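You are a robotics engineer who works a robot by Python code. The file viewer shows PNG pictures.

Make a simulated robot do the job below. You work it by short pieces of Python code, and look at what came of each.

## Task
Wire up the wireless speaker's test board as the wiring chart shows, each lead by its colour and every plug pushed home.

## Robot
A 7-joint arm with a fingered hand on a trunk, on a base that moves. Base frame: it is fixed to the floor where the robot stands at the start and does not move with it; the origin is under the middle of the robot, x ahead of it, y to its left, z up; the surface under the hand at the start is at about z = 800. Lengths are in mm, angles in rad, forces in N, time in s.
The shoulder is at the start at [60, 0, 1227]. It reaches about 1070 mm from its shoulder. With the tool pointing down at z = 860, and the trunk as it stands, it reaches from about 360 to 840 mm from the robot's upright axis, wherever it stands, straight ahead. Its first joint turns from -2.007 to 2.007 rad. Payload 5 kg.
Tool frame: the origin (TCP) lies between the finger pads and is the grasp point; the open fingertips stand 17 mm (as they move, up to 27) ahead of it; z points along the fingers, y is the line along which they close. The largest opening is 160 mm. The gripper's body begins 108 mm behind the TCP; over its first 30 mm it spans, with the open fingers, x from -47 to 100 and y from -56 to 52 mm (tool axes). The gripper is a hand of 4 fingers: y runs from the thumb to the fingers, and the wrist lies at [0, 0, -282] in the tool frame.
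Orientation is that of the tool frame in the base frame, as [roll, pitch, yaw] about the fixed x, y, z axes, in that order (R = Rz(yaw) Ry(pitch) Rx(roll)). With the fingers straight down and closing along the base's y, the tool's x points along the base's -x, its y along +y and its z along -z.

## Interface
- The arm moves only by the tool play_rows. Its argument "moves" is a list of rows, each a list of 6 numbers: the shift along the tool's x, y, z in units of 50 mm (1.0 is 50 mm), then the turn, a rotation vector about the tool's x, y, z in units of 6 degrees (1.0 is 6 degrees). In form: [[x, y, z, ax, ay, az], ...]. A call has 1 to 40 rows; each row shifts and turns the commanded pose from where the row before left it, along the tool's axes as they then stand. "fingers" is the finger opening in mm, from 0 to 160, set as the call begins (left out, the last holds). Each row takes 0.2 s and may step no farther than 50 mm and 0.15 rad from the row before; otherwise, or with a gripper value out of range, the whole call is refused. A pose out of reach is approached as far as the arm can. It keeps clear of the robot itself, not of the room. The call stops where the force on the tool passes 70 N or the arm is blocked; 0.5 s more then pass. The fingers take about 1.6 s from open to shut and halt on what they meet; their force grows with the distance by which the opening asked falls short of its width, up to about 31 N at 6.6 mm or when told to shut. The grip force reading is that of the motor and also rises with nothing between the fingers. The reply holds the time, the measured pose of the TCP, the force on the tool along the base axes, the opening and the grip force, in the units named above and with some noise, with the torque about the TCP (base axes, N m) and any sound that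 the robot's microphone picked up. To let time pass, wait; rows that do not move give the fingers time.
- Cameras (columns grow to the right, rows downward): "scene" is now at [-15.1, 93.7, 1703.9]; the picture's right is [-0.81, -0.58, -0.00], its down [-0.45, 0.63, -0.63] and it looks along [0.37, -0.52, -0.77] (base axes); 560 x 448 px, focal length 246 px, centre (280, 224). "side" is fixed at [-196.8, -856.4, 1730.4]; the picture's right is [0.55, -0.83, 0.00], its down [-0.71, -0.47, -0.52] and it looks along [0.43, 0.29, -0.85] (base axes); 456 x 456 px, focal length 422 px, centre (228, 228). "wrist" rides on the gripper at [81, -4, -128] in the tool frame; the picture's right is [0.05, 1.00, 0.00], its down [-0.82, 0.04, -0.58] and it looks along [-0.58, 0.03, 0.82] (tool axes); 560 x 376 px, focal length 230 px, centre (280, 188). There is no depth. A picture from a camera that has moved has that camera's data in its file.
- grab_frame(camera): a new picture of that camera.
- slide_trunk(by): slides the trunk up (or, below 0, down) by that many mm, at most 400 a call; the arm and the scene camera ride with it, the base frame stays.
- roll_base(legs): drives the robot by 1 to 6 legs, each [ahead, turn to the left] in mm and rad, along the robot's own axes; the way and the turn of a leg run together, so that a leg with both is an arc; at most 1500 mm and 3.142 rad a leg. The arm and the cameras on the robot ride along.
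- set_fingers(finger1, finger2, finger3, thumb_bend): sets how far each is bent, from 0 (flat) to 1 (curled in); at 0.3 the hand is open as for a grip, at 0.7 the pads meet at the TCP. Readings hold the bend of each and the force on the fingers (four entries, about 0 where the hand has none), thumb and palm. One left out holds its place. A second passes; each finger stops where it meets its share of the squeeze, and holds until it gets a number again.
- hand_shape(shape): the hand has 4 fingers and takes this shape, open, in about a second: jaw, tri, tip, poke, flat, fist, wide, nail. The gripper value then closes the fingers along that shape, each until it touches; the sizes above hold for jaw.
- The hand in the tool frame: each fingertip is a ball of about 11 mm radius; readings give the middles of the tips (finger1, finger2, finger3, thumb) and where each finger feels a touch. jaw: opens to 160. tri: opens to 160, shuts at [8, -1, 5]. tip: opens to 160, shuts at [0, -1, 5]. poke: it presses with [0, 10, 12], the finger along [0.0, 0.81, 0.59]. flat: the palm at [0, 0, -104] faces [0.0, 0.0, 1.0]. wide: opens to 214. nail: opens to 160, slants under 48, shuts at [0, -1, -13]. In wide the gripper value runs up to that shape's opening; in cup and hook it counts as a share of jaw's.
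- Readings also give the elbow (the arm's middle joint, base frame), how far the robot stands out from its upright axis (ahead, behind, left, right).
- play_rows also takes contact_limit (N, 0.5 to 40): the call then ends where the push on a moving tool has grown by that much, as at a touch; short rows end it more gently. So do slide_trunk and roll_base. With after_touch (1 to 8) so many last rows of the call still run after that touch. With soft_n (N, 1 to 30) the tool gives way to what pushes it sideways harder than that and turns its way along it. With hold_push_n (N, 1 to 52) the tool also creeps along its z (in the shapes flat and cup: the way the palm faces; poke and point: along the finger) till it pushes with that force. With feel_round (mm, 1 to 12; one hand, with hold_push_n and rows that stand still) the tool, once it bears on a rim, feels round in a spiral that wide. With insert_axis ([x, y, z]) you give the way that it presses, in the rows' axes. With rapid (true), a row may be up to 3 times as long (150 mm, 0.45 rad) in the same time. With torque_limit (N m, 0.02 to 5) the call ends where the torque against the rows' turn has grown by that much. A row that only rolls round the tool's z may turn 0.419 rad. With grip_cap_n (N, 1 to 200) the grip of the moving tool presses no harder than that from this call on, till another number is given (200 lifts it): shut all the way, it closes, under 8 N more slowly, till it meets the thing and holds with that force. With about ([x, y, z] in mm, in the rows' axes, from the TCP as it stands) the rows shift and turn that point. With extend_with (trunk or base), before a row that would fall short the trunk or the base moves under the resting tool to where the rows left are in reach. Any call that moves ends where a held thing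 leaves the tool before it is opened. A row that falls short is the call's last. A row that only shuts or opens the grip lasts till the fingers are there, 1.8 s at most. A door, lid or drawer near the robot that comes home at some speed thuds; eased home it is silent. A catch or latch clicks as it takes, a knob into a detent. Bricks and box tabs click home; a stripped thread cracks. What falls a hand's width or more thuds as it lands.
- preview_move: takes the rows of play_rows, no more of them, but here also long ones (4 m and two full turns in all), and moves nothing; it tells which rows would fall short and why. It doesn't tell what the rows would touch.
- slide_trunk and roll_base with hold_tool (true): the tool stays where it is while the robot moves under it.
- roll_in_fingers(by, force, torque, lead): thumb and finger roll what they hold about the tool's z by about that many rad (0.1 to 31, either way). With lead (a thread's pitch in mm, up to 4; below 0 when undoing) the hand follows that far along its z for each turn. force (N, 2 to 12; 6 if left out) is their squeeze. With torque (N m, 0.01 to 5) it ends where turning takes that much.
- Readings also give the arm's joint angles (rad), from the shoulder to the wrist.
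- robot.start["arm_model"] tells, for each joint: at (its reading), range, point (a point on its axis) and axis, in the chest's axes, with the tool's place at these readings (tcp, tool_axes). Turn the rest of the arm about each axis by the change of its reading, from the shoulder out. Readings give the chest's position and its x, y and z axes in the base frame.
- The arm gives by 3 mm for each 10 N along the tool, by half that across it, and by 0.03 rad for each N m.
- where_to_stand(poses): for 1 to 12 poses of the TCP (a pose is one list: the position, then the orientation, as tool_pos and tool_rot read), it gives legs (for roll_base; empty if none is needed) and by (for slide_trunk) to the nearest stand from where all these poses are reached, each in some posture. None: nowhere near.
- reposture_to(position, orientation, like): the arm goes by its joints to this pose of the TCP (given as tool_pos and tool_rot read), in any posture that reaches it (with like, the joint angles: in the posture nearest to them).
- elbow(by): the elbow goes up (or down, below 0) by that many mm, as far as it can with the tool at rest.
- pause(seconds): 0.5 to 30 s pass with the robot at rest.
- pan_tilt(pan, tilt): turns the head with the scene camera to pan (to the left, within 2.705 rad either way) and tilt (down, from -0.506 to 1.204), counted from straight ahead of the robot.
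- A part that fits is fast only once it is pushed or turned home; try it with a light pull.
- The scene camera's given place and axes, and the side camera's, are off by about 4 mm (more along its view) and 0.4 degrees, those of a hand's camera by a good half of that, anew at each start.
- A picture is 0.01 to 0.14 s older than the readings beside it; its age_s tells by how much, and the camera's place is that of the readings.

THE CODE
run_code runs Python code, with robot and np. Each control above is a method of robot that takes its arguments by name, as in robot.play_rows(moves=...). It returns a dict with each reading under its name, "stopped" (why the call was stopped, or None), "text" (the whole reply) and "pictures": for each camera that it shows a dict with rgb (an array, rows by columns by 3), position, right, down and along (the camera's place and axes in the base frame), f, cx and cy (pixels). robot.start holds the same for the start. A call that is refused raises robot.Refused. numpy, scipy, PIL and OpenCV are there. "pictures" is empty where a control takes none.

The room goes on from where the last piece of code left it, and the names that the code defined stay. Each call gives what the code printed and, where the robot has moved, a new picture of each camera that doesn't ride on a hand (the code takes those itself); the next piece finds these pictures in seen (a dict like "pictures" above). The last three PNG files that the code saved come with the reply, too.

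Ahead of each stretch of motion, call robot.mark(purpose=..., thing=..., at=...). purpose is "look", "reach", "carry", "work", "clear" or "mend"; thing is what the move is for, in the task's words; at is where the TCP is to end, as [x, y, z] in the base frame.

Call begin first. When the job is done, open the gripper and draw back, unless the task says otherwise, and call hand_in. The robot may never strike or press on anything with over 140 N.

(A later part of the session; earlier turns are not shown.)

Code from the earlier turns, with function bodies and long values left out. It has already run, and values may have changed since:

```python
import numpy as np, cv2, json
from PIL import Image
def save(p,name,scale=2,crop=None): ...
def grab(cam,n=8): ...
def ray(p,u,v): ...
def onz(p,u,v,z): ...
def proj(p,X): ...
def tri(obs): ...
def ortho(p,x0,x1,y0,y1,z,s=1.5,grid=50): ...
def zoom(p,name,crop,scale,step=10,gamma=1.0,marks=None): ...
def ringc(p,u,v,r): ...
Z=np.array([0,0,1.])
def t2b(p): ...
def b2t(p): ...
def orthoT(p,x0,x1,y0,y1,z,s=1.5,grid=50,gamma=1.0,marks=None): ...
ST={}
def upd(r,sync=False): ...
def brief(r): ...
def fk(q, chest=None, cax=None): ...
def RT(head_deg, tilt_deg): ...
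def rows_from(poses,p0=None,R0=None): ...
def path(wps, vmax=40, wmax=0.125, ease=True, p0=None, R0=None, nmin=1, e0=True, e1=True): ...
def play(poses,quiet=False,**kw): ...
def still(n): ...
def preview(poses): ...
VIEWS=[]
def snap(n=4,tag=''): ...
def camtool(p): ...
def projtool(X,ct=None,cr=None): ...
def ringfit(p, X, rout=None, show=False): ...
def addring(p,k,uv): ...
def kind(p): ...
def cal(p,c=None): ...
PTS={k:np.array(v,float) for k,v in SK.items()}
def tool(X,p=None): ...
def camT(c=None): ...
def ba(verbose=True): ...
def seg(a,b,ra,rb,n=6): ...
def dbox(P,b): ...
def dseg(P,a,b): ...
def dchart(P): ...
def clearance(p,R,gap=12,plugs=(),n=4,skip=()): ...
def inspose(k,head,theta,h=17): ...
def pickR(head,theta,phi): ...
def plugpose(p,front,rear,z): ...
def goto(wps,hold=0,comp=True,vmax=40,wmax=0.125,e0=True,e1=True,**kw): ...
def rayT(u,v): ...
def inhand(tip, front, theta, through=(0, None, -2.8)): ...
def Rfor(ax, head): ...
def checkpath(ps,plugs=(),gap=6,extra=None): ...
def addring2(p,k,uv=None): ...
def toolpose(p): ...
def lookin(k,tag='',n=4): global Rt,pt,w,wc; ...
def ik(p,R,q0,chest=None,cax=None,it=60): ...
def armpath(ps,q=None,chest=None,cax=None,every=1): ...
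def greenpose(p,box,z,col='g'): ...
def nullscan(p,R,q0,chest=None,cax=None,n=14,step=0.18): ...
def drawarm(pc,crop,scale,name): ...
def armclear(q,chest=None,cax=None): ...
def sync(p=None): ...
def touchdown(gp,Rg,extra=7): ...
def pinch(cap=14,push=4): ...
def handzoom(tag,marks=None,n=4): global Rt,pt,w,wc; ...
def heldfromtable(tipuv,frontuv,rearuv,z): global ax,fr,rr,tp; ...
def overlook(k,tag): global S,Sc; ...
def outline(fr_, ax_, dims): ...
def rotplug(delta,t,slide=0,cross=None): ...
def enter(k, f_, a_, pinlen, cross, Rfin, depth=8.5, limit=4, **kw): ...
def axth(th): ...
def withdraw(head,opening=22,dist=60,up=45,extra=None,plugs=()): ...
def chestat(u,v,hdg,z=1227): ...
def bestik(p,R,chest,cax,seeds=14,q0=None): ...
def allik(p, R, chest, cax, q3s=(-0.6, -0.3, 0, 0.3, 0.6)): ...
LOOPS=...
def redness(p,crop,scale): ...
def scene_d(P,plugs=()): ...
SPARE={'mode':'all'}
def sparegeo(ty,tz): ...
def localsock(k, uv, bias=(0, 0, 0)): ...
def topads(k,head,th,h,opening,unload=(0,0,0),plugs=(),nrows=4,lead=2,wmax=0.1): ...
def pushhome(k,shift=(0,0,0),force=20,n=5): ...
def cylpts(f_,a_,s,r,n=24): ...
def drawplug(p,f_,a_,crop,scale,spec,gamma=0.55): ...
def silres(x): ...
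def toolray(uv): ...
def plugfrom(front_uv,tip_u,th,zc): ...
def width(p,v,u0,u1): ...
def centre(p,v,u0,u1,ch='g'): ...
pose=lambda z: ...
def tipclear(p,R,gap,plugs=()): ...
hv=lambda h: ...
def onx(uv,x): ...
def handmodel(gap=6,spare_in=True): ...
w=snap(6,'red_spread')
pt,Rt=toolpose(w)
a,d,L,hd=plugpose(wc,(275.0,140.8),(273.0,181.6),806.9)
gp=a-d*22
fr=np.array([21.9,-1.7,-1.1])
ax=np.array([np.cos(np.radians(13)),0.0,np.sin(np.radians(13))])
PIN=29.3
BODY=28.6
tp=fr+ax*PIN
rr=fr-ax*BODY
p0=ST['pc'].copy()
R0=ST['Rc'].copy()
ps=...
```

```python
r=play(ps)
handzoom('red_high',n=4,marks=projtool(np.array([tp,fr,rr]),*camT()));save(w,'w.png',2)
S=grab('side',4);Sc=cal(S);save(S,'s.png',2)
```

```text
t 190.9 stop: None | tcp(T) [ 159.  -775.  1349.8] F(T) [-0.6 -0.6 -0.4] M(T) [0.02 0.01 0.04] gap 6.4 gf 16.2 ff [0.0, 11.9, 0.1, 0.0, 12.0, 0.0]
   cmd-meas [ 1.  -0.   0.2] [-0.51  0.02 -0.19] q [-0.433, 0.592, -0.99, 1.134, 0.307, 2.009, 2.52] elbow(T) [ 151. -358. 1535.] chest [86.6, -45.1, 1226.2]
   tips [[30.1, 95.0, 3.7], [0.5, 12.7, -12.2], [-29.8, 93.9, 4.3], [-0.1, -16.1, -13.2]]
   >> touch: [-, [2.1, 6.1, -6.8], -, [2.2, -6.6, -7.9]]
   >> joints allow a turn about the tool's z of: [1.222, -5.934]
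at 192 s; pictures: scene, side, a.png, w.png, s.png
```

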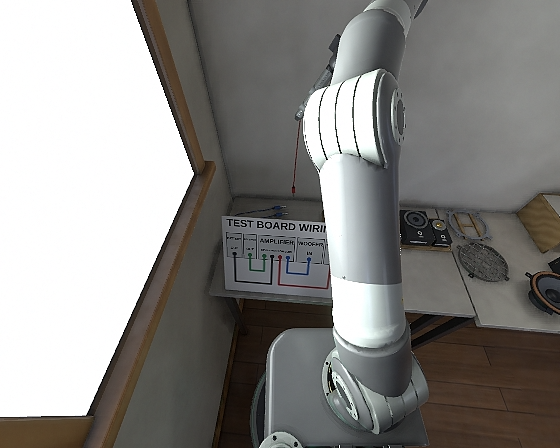

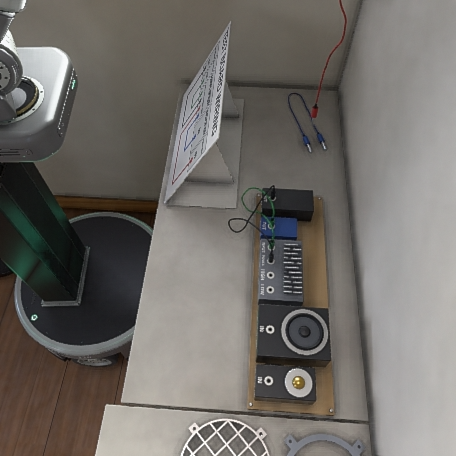

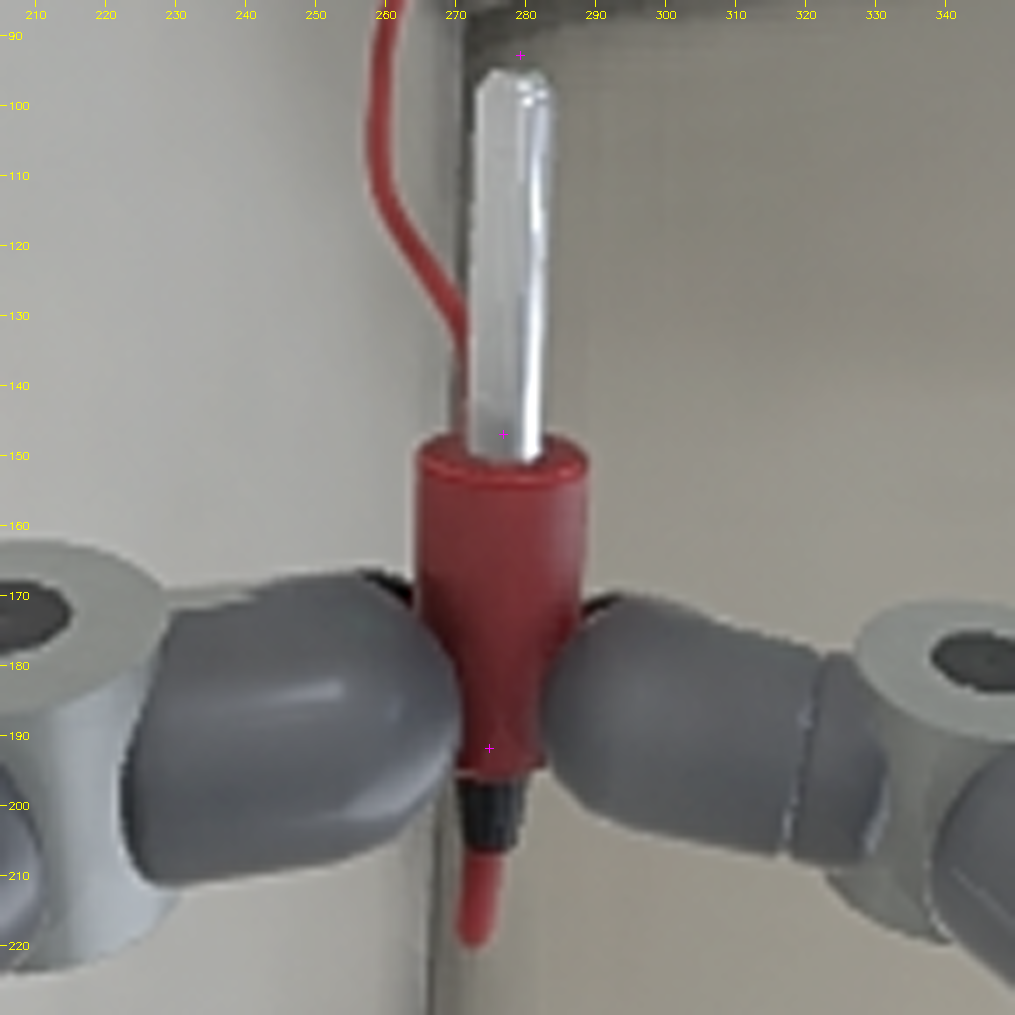

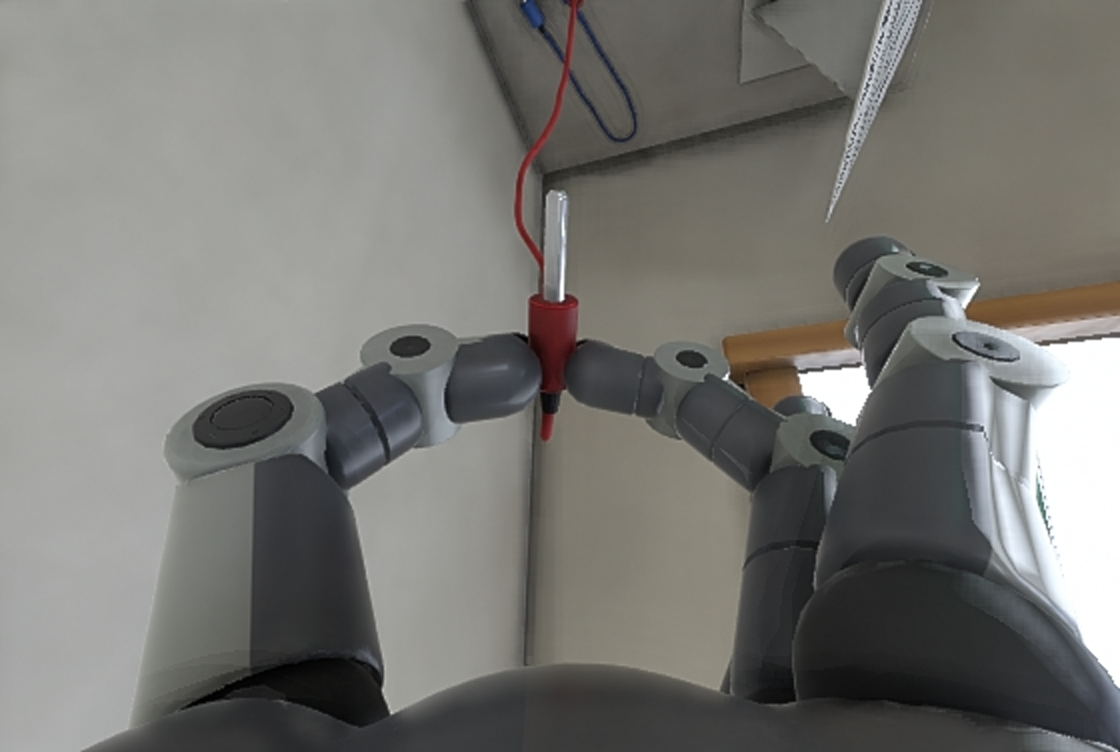

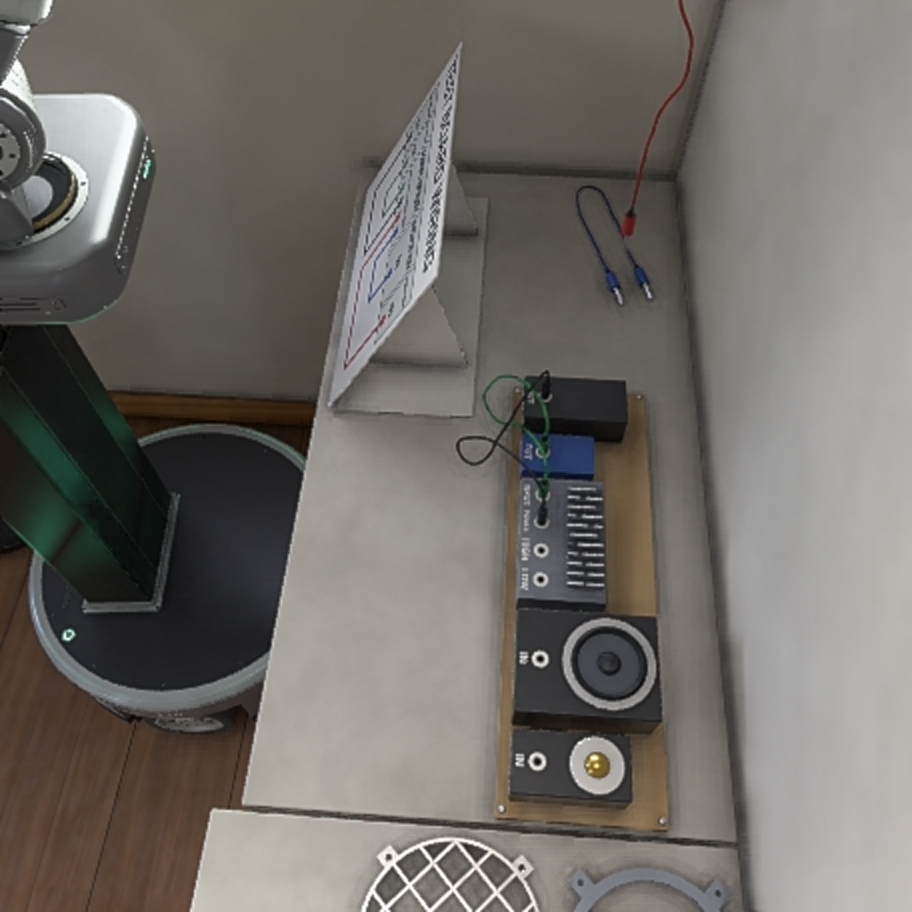

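```python
S=grab('side',1);Sc=cal(S);C=grab('scene',1);Cc=cal(C)
a_=zoom(S,None,(290,80,340,140),10,gamma=0.7);b_=zoom(C,None,(270,160,320,220),10,gamma=0.7)
Image.fromarray(np.concatenate([a_,b_],1)).save('a.png')
def redblob(p,crop):
    x0,y0,x1,y1=crop;im=np.asarray(p['rgb'],float)[y0:y1,x0:x1];m=np.clip(im[...,0]-0.5*(im[...,1]+im[...,2])-25,0,None)
    m=cv2.blur(m,(3,3));m=np.clip(m-0.5*m.max(),0,None);yy,xx=np.mgrid[y0:y1,x0:x1]
    return ((xx+0.5)*m).sum()/m.sum(),((yy+0.5)*m).sum()/m.sum()
u1=redblob(S,(290,80,340,140));u2=redblob(C,(270,160,320,220));X,e=tri([(Sc,*u1),(Cc,*u2)]);print(u1,u2,b2t(X).round(0),e,'tcp',b2t(ST['p']).round(0))
```

```text
(np.float64(307.5417757825165), np.float64(115.02936775158994)) (np.float64(296.3707627118645), np.float64(194.00635593220338)) [ 209. -792.  976.] [array([-0.16,  0.17]), array([-0.06, -0.13])] tcp [ 159. -775. 1350.]
at 195 s; pictures: a.png
```

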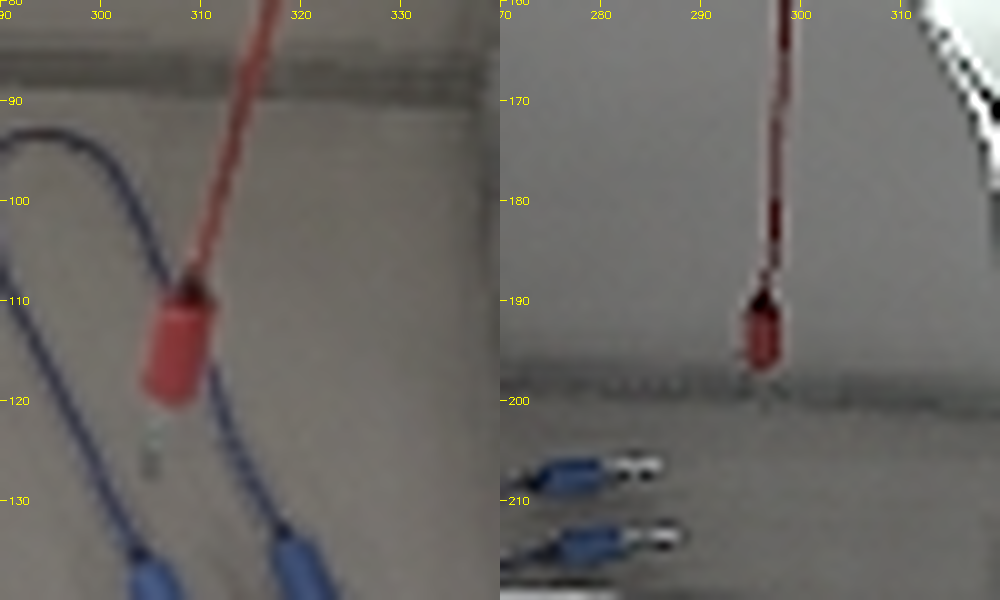

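```python
LOOPS['black']=[(32,-717,890),(32,-714,925),(10,-680,915),(-30,-640,860),(-50,-610,830),(-20,-600,850),(-30,-650,900),(-90,-700,935),(-135,-718,930),(-142,-718,890)]
wp=[(t2b([0,-765,1365]),RT(148,-42)),(t2b([-190,-725,1345]),RT(134,-58)),(t2b([-350,-610,1290]),RT(120,-70)),(t2b([-432,-512,1215]),RT(112,-75)),(t2b([-385,-505,1135]),RT(110,-76)),(t2b([-275,-530,1035]),RT(110,-77))]
ps=path(wp,wmax=0.1,vmax=38);print(len(ps))
checkpath(ps,['bat','rec','inp','pow'],7);armpath(ps,every=3);preview(ps)
ax=axth(11);SPARE['mode']='full'
for k in ('high','low','woo','twe'):
  for lean in (112,118,124,132):
    Ri=Rfor(axth(13),lean);print(k,lean,clearance(t2b(PTS[k])-Ri@fr,Ri,7,['bat','rec','inp','pow']+(['high'] if k!='high' else [])+(['low'] if k=='woo' else []),4,skip=('loop_green','loop_black')))
```

```text
28
clear: [(80.0, 'thumb', 'wallB'), (83.0, 'thumb', 'wallB'), (88.0, 'thumb', 'wallB'), (95.0, 'thumb', 'wallB'), (102.0, 'thumb', 'wallB'), (111.0, 'thumb', 'wallB'), (121.0, 'thumb', 'wallB'), (132.0, 'thumb', 'wallB'), (145.0, 'thumb', 'wallB'), (160.0, 'thumb', 'wallB'), (175.0, 'hubs', 'wallB'), (194.0, 'hubs', 'wallB'), (216.0, 'hubs', 'wallB'), (240.0, 'hubs', 'wallB'), (265.0, 'hubs', 'wallB'), (291.0, 'hubs', 'wallB'), (317.0, 'hubs', 'wallB'), (345.0, 'hubs', 'wallB'), (372.0, 'hubs', 'wallB'), (365.0, 'cam', 'table'), (330.0, 'cam', 'table'), (298.0, 'cam', 'table'), (269.0, 'cam', 'table'), (240.0, 'cam', 'table'), (214.0, 'cam', 'table'), (189.0, 'cam', 'table'), (173.0, 'cam', 'table'), (166.0, 'cam', 'table')]
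arm: [(136, 'wallB', np.float64(0.0)), (172, 'wallB', np.float64(0.0)), (217, 'wallB', np.float64(0.0)), (273, 'wallB', np.float64(0.0)), (350, 'wallB', np.float64(0.0)), (388, 'chart', np.float64(0.0)), (391, 'chart', np.float64(0.0)), (386, 'table', np.float64(0.0)), (302, 'table', np.float64(0.0)), (253, 'table', np.float64(0.0))] 
 q end [ 0.87  0.91 -0.56  2.07  0.93  2.18  1.08] elbow [-185. -359. 1437.] wrist [-369. -272. 1098.]
every row is in reach
fingertips at the last pose, as now bent (base frame): [[79.0, -524.0, 1005.0], [19.0, -581.0, 1037.0], [89.0, -534.0, 1063.0], [-2.0, -601.0, 1038.0]]
high 112 [(-4.0, 'spare', 'm_inp'), (-4.0, 'thumb', 'm_woo'), (5.0, 'cam', 'table'), (6.0, 'tips', 'p_pow')]
high 118 [(-4.0, 'thumb', 'm_woo'), (5.0, 'cam', 'table'), (5.0, 'spare', 'm_inp'), (7.0, 'hubs', 'm_inp')]
high 124 [(-4.0, 'thumb', 'm_woo'), (5.0, 'cam', 'table'), (7.0, 'hubs', 'm_inp'), (9.0, 'hubs', 'fins')]
high 132 [(-4.0, 'thumb', 'm_woo'), (4.0, 'hubs', 'fins'), (5.0, 'cam', 'table'), (5.0, 'thumb', 'woocone')]
low 112 [(-9.0, 'hubs', 'm_woo'), (-4.0, 'spare', 'm_inp'), (-4.0, 'thumb', 'm_woo'), (-1.0, 'tips', 'm_woo')]
low 118 [(-9.0, 'hubs', 'm_woo'), (-4.0, 'thumb', 'm_woo'), (-1.0, 'tips', 'm_woo'), (5.0, 'cam', 'table')]
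low 124 [(-9.0, 'hubs', 'm_woo'), (-4.0, 'thumb', 'm_woo'), (-1.0, 'tips', 'm_woo'), (5.0, 'cam', 'table')]
low 132 [(-9.0, 'hubs', 'm_woo'), (-4.0, 'thumb', 'm_woo'), (-1.0, 'tips', 'm_woo'), (0.0, 'thumb', 'woocone')]
woo 112 [(-1.0, 'spare', 'm_inp'), (7.0, 'hubs', 'm_woo'), (7.0, 'spare', 'p_low'), (13.0, 'tips', 'm_woo')]
woo 118 [(7.0, 'hubs', 'm_woo'), (7.0, 'spare', 'm_inp'), (13.0, 'hubs', 'woocone'), (13.0, 'tips', 'm_woo')]
woo 124 [(7.0, 'hubs', 'm_woo'), (9.0, 'hubs', 'woocone'), (13.0, 'tips', 'm_woo'), (14.0, 'thumb', 'm_woo')]
woo 132 [(6.0, 'hubs', 'woocone'), (7.0, 'hubs', 'm_woo'), (11.0, 'thumb', 'woocone'), (12.0, 'tips', 'woocone')]
twe 112 [(-4.0, 'spare', 'm_woo'), (6.0, 'hubs', 'm_woo'), (7.0, 'f2', 'm_woo'), (7.0, 'tips', 'm_woo')]
twe 118 [(5.0, 'spare', 'm_woo'), (8.0, 'cam', 'table'), (9.0, 'hubs', 'm_twe'), (9.0, 'hubs', 'm_woo')]
twe 124 [(8.0, 'cam', 'table'), (9.0, 'hubs', 'm_twe'), (12.0, 'hubs', 'm_woo'), (13.0, 'f2', 'm_woo')]
twe 132 [(8.0, 'cam', 'table'), (9.0, 'hubs', 'm_twe'), (13.0, 'tips', 'm_twe'), (15.0, 'thumb', 'm_twe')]
at 196 s; pictures: scene, side
```

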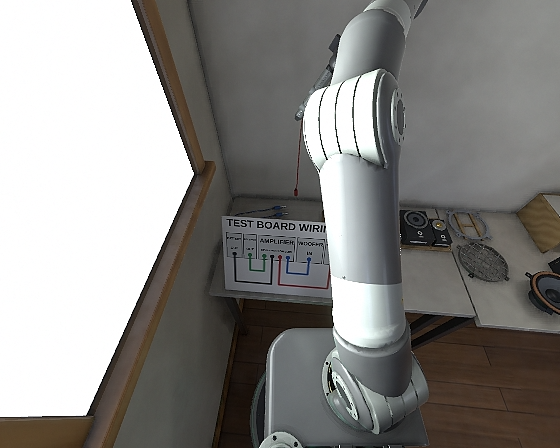

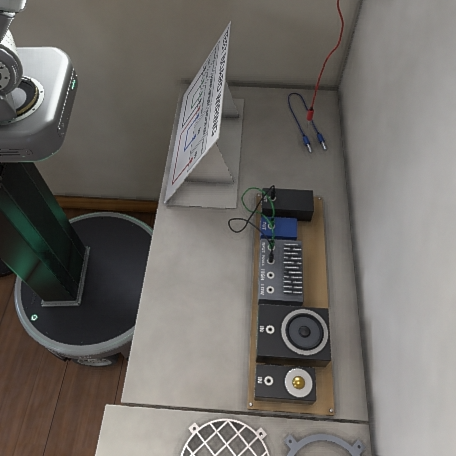

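```python
r=play(ps)
handzoom('red_laid',n=3,marks=projtool(np.array([tp,fr,rr]),*camT()));save(w,'w.png',2)
S=grab('side',3);Sc=cal(S);save(S,'s.png',2)
```

```text
t 202.6 stop: None | tcp(T) [-274.9 -530.5 1035.2] F(T) [ 0.  -0.4  0. ] M(T) [ 0.01 -0.02  0.01] gap 6.1 gf 16.0 ff [0.1, 11.9, 0.0, 0.0, 12.1, 0.0]
   cmd-meas [-0.1  0.5 -0.2] [-0.43  0.19  0.16] q [0.869, 0.906, -0.553, 2.073, 0.941, 2.161, 1.101] elbow(T) [-186. -358. 1437.] chest [85.5, -44.7, 1226.5]
   tips [[30.1, 95.0, 3.7], [0.5, 12.7, -12.2], [-29.8, 93.9, 4.3], [-0.1, -16.1, -13.2]]
   >> touch: [-, [1.9, 5.6, -6.9], -, [2.1, -6.8, -7.4]]
   >> joints allow a turn about the tool's z of: [2.269, -4.712]
at 203 s; pictures: scene, side, a.png, w.png, s.png
```

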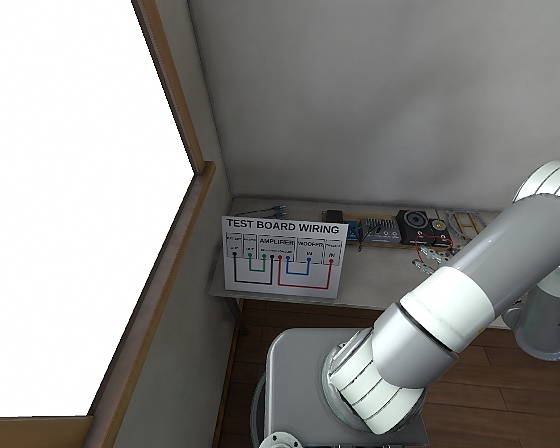

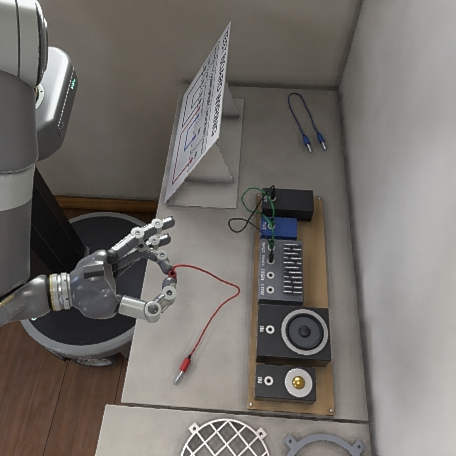

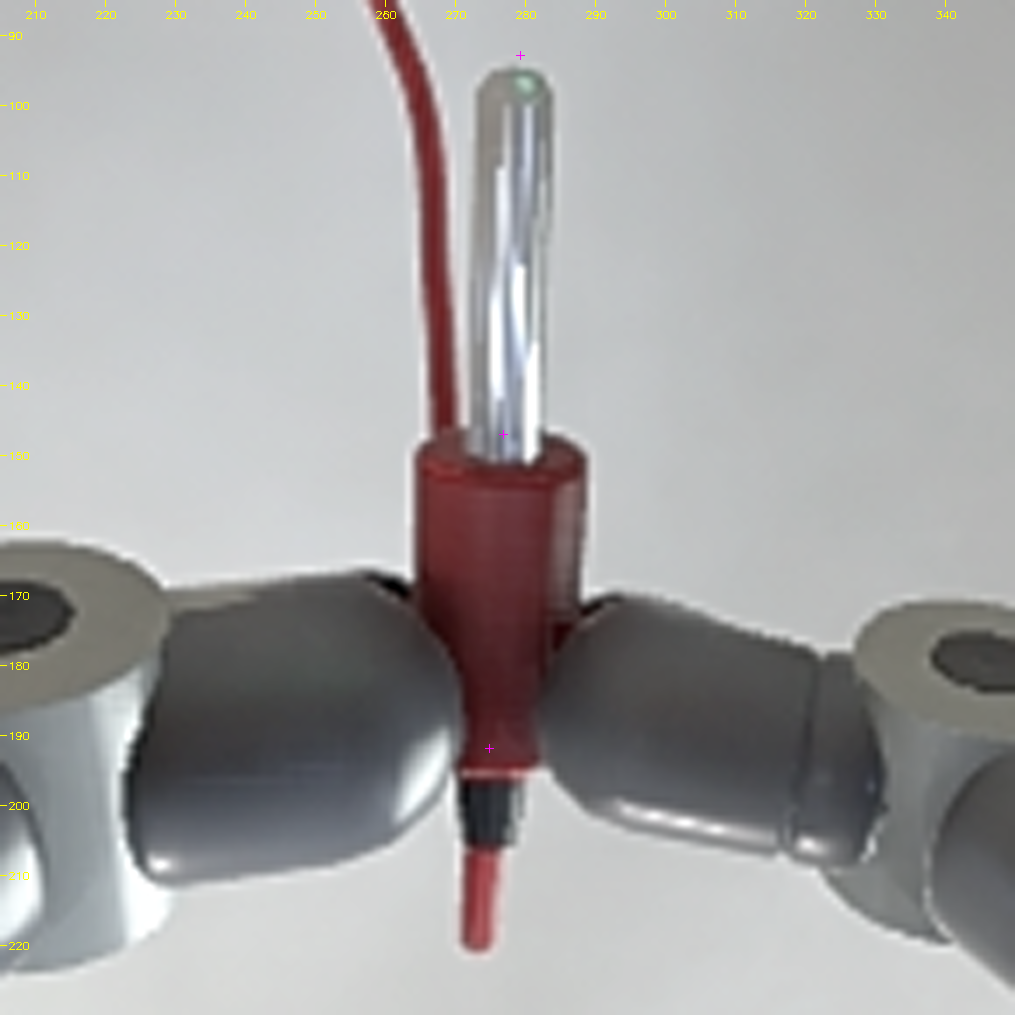

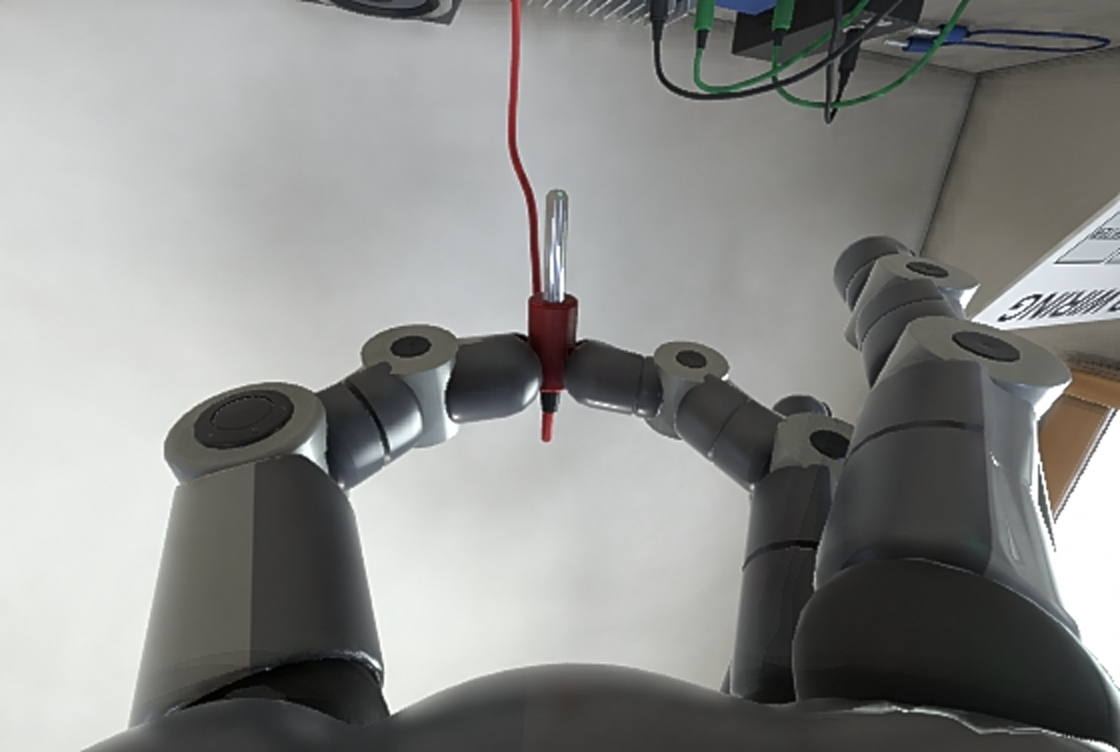

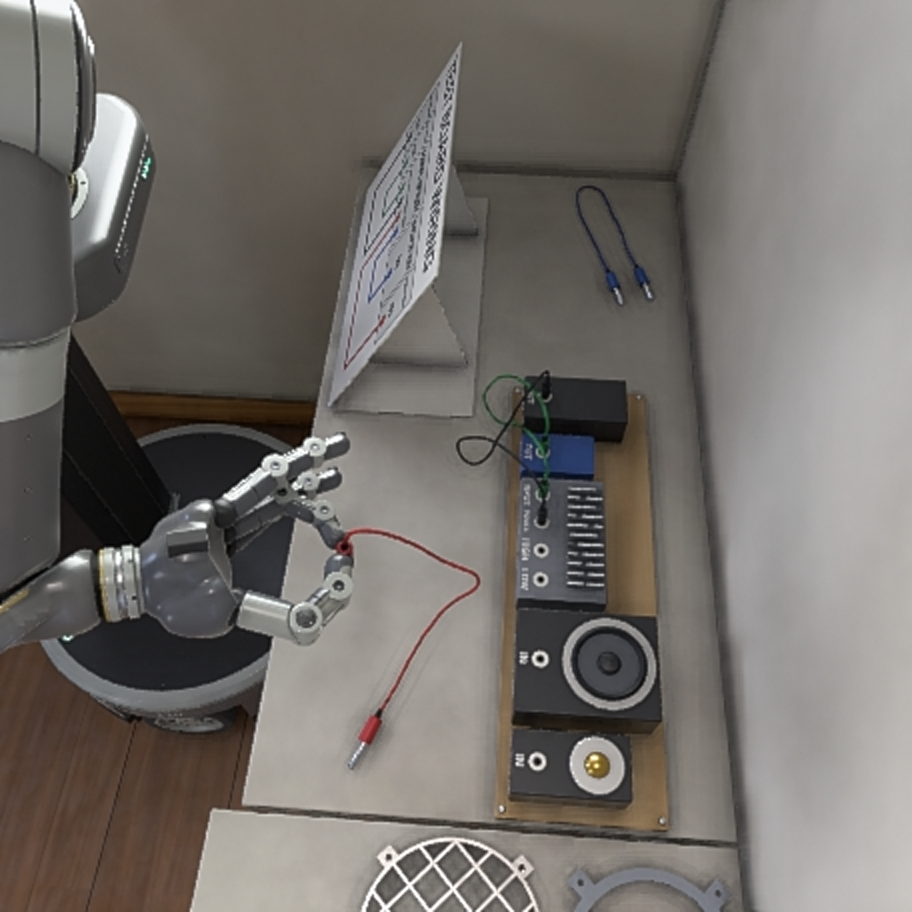

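```python
w=snap(12,'red_laid');wc=cal(w);pt,Rt=toolpose(w)
specR=[(0,7.4),(-BODY,7.4),(PIN,0.3),(PIN-3,3.17),(0,3.17),(-BODY-8.5,2.4)]
crop=(258,85,298,215)
wref=[v for v in VIEWS if v.get('tag')=='red_down2'][-1];wrc=cal(wref);ptr,Rtr=toolpose(wref)
f0=(onz(wrc,277.0,149.3,806.9)-ptr)@Rtr;t0=(onz(wrc,279.2,94.6,806.9)-ptr)@Rtr;a0=(t0-f0)/np.linalg.norm(t0-f0);print(f0.round(1),t0.round(1),np.linalg.norm(t0-f0),np.degrees(np.arcsin(a0[2])))
ims=[drawplug(wref,f0,a0,crop,8,specR,gamma=0.6),zoom(w,None,crop,8,gamma=0.6)]
for th,zc in ((8,-4.5),(10,-5),(12,-5.5)):
    f_,a_=plugfrom((276.6,149.7),276,th,zc);print(f_.round(1),projtool((f_+a_*PIN)[None],*camT()).round(1))
    ims.append(drawplug(w,f_,a_,crop,8,specR,gamma=0.6))
Image.fromarray(np.concatenate(ims,1)).save('a.png')
def edges(p,v,u0,u1):
    im=np.asarray(p['fl'])[int(v)-1:int(v)+2,u0:u1].mean(0);g=im[:,0]-0.5*(im[:,1]+im[:,2]);g=g/(im.mean(1)+10)
    hi=np.median(g[g>0.5*g.max()]);m=np.clip(g/hi,0,1);m[m<0.15]=0;return round(float(m.sum()),2),round(float(((np.arange(u0,u1)+.5)*m).sum()/m.sum()),2)
for nm in ('red_down2','red_pinch','red_lift','red_high','red_laid'):
    p=[v for v in VIEWS if v.get('tag')==nm][-1];print(nm,[edges(p,v,258,296) for v in (155,160)])
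```

```text
[20.5 -1.6 -1.2] [49.6 -1.7  5.5] 29.83505899809743 13.012517623206362
[20.5 -1.8 -1.6] [[279.   96.3]]
[20.4 -1.8 -1.4] [[279.   96.2]]
[20.2 -1.8 -1.2] [[279.   96.2]]
red_down2 [(23.78, 276.84), (23.87, 276.76)]
red_pinch [(24.05, 276.47), (23.96, 276.39)]
red_lift [(23.44, 276.7), (23.18, 276.51)]
red_high [(21.16, 276.01), (20.94, 275.61)]
red_laid [(20.99, 275.55), (19.98, 275.05)]
at 203 s; pictures: a.png
```

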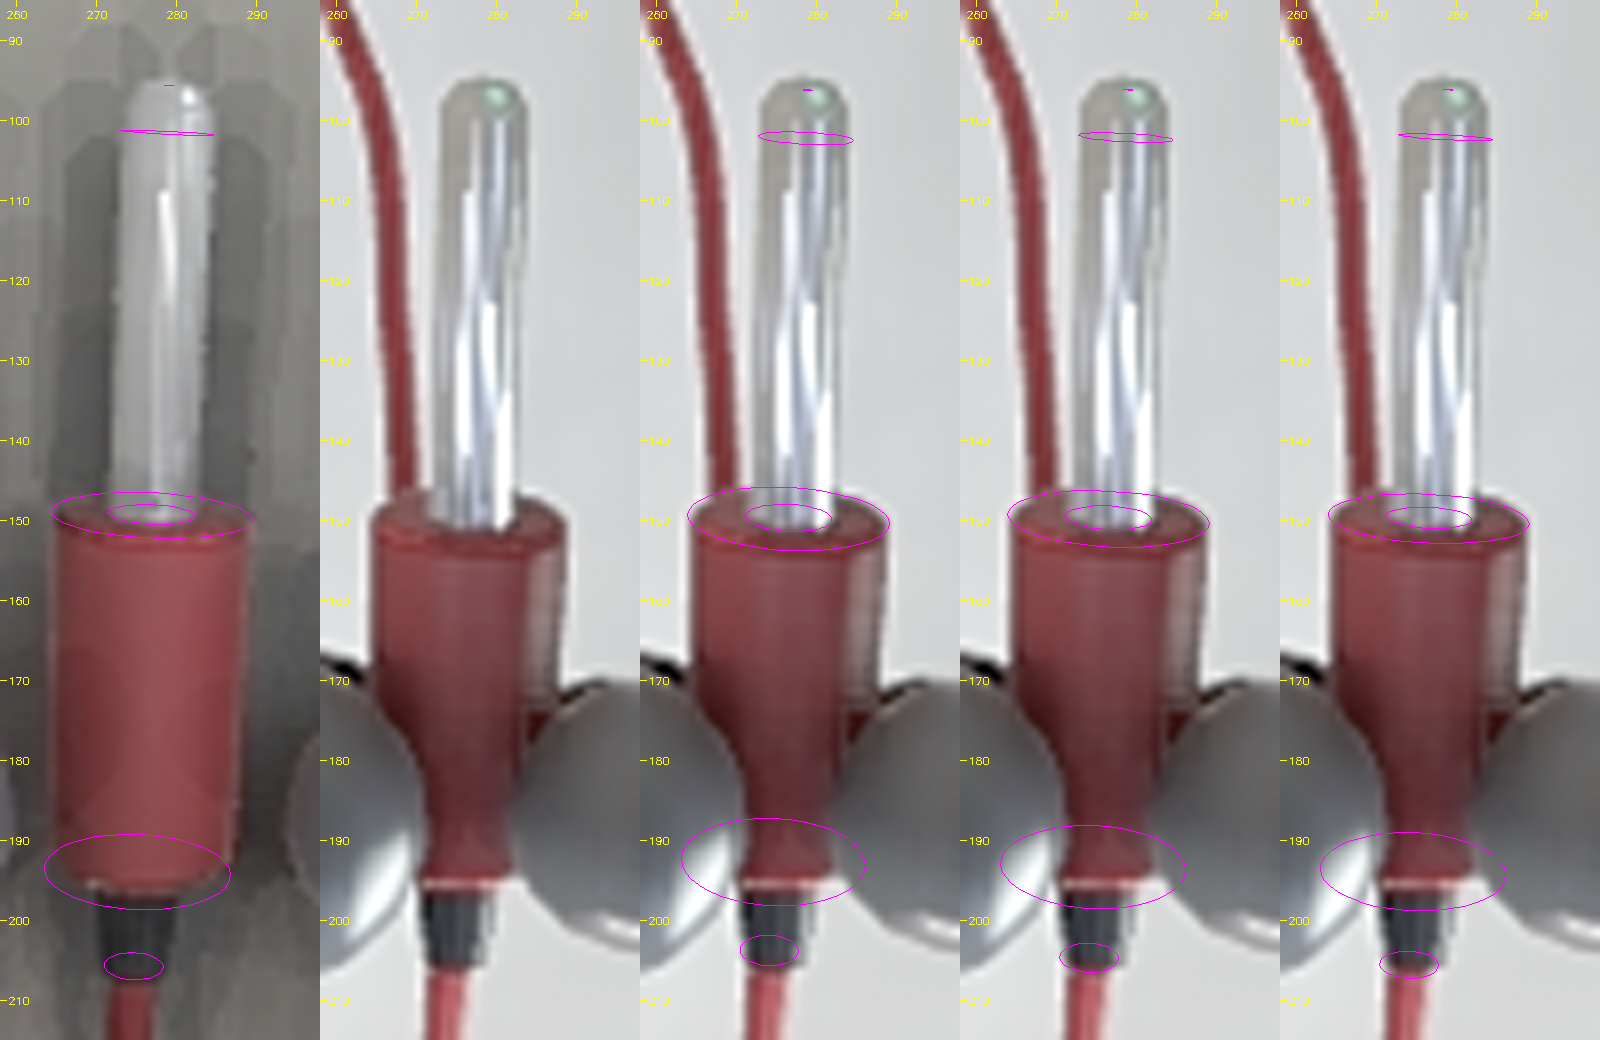

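```python
PIN=30.0;BODY=27.4;fr=np.array([20.4,-1.8,-1.6]);ax=axth(9.5);ax[1]=-0.003;tp=fr+ax*PIN;rr=fr-ax*BODY
Ri=Rfor(ax,123);pi_=t2b(PTS['high'])-Ri@tp+Z*22;print(b2t(pi_))
sync(w)
ps=path([(t2b([-185,-560,990]),RT(108,-78)),(t2b([-160,-645,955]),RT(112,-79)),(pi_,Ri)],wmax=0.1,vmax=32)
checkpath(ps,['bat','rec','inp','pow'],7,extra=np.array([tp,fr,rr]));armpath(ps,every=3)
r=play(ps+[ps[-1]])
def overlook(k,tag):
    global S,Sc
    handzoom(tag,n=6)
    zoom(w,'a.png',(205,40,365,220),6,gamma=0.75,marks=np.r_[proj(wc,t2b(PTS[k]))[None],proj(wc,t2b(PTS[k]+[0,0,20]))[None],projtool(np.array([tp,fr,rr]),*camT())])
    save(w,'w.png',2)
    print('tip',b2t(pt+Rt@tp).round(1),'socket',PTS[k].round(1),'axis',b2t(Rt@ax).round(3),'px',projtool(np.array([tp,fr,rr]),*camT()).round(1).tolist())
    S=grab('side',6);Sc=cal(S);c=proj(Sc,t2b(PTS[k])).astype(int)
    zoom(S,'s.png',(c[0]-95,c[1]-65,c[0]+45,min(456,c[1]+95)),6,gamma=0.7,marks=proj(Sc,np.array([tp,fr,rr])@Rt.T+pt))
overlook('high','red_over')
```

```text
[-173.39502845 -721.40579733  925.64937192]
clear: [(163.0, 'cam', 'table'), (154.0, 'cam', 'table'), (140.0, 'cam', 'table'), (120.0, 'spare', 'chart'), (101.0, 'spare', 'chart'), (84.0, 'spare', 'loop_black'), (59.0, 'spare', 'loop_black'), (37.0, 'spare', 'loop_black'), (24.0, 'spare', 'loop_black'), (23, 'held', 'm_inp'), (16.0, 'spare', 'loop_black')]
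arm: [(250, 'table', np.float64(0.0)), (207, 'table', np.float64(0.0)), (156, 'table', np.float64(0.0)), (117, 'table', np.float64(0.0))] 
 q end [ 0.59  1.24 -0.4   1.69  1.27  2.05  1.24] elbow [-137. -464. 1319.] wrist [-325. -488.  972.]
t 205.5 stop: None | tcp(T) [-170.8 -721.6  925.4] F(T) [ 0.1  0.3 -0.6] M(T) [ 0.03 -0.01 -0.03] gap 6.0 gf 16.3 ff [0.0, 12.5, 0.1, 0.1, 12.7, 0.0]
   cmd-meas [-2.6  0.2  0.2] [ 0.11 -0.17 -0.08] q [0.59, 1.237, -0.398, 1.696, 1.269, 2.058, 1.229] elbow(T) [-133. -465. 1318.] chest [85.1, -44.9, 1226.0]
   tips [[31.1, 93.5, 4.1], [0.5, 12.7, -12.2], [-29.8, 93.9, 4.3], [-0.1, -16.1, -13.2]]
   >> touch: [-, [2.3, 4.4, -6.9], -, [1.9, -6.5, -8.4]]
   >> joints allow a turn about the tool's z of: [1.92, -4.363]
tip [-176.7 -719.2  875.9] socket [-177.5 -718.2  853.8] axis [-0.001 -0.004 -1.   ] px [[278.9, 94.8], [276.6, 149.8], [274.9, 191.4]]
at 206 s; pictures: scene, side, a.png, w.png, s.png
```

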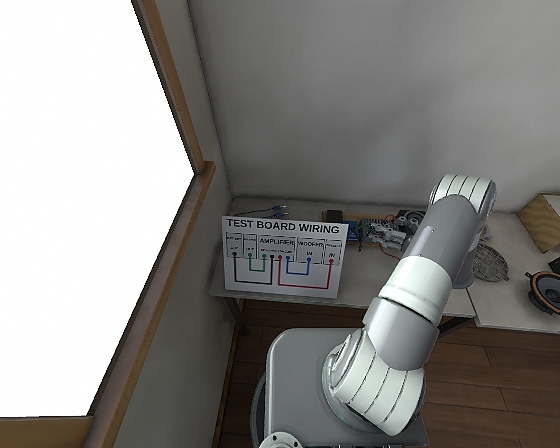

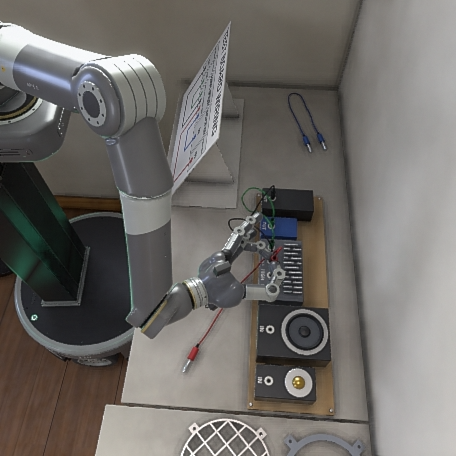

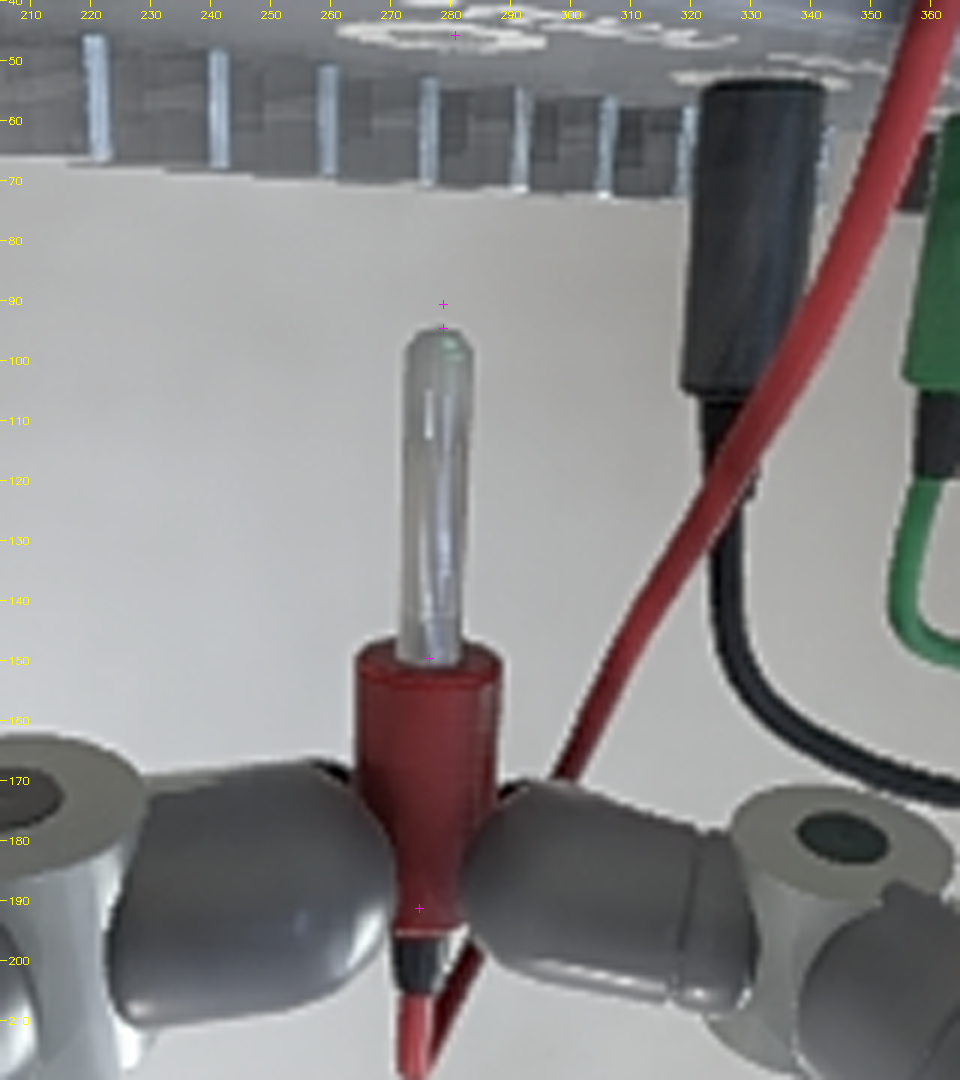

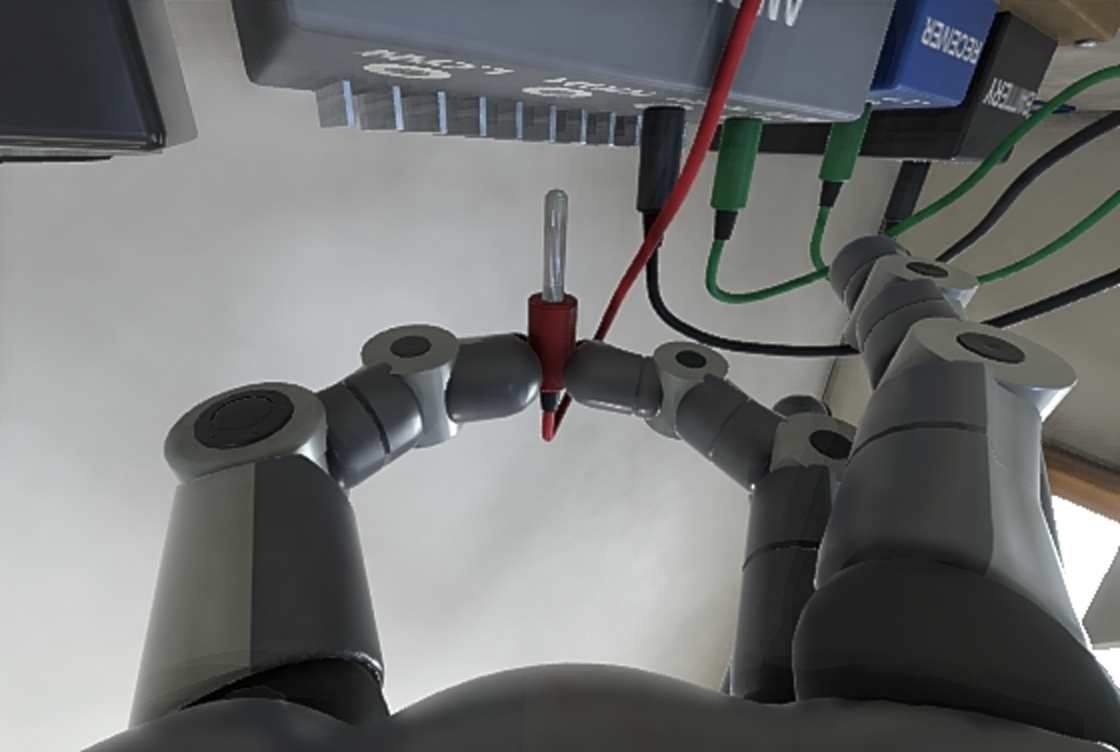

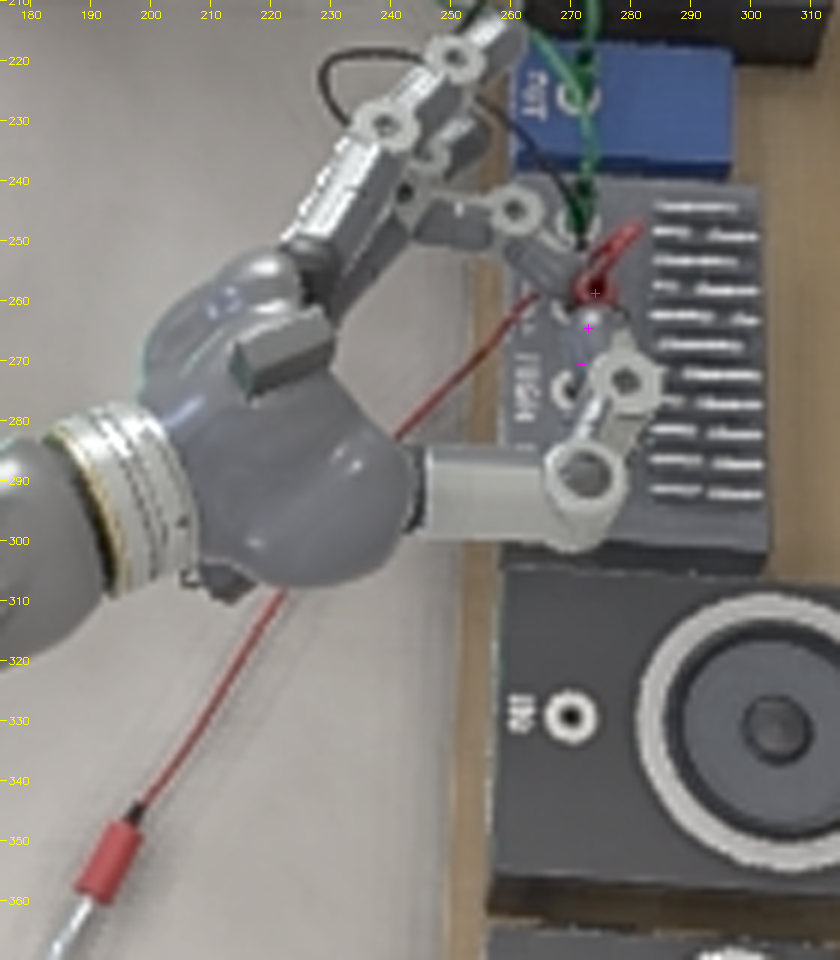

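```python
w=snap(12,'red_over');wc=cal(w);pt,Rt=toolpose(w)
print('pred',proj(wc,np.array([t2b(PTS['high']),t2b(PTS['low']),t2b(PTS['pow']+[0,0,3]),t2b(PTS['pow']+[0,0,20]),t2b(PTS['inp']+[0,0,15])])).round(1))
for k in ('high','low'):
    u_=ringfit(wc,t2b(PTS[k]));print(k,u_.round(2),(b2t(onz(wc,*u_,PTS[k][2]))-PTS[k]).round(1))
print([(v,centre(w,v,315,348,'k')) for v in (59,70)],[(v,centre(w,v,352,385)) for v in (80,90)])
zoom(w,'a.png',(170,20,350,120),8,gamma=0.9,marks=proj(wc,np.array([t2b(PTS['high']),t2b(PTS['low']),t2b(PTS['pow']+[0,0,3]),pt+Rt@tp])))
ims=[zoom(w,None,crop,8,gamma=0.6)]
for th,zc in ((6,-4.2),(9.5,-5)):
    f_,a_=plugfrom((276.4,149.7),276,th,zc);ims.append(drawplug(w,f_,a_,crop,8,[(0,7.4),(-BODY,7.4),(PIN,0.3),(0,3.17),(-BODY-9,2.4)],gamma=0.6))
Image.fromarray(np.concatenate(ims,1)).save('b.png')
```

```text
pred [[280.9  45.9]
 [207.5  35.7]
 [332.9  59.2]
 [328.6  91.5]
 [367.7  84.1]]
high [278.72  46.04] [-0.2 -1.6  0. ]
low [204.1   35.91] [-0.8 -1.9  0. ]
[(59, (330.39, 27.0)), (70, (329.86, 24.9))] [(80, (368.76, 20.3)), (90, (366.56, 18.2))]
at 206 s; pictures: a.png, b.png
```

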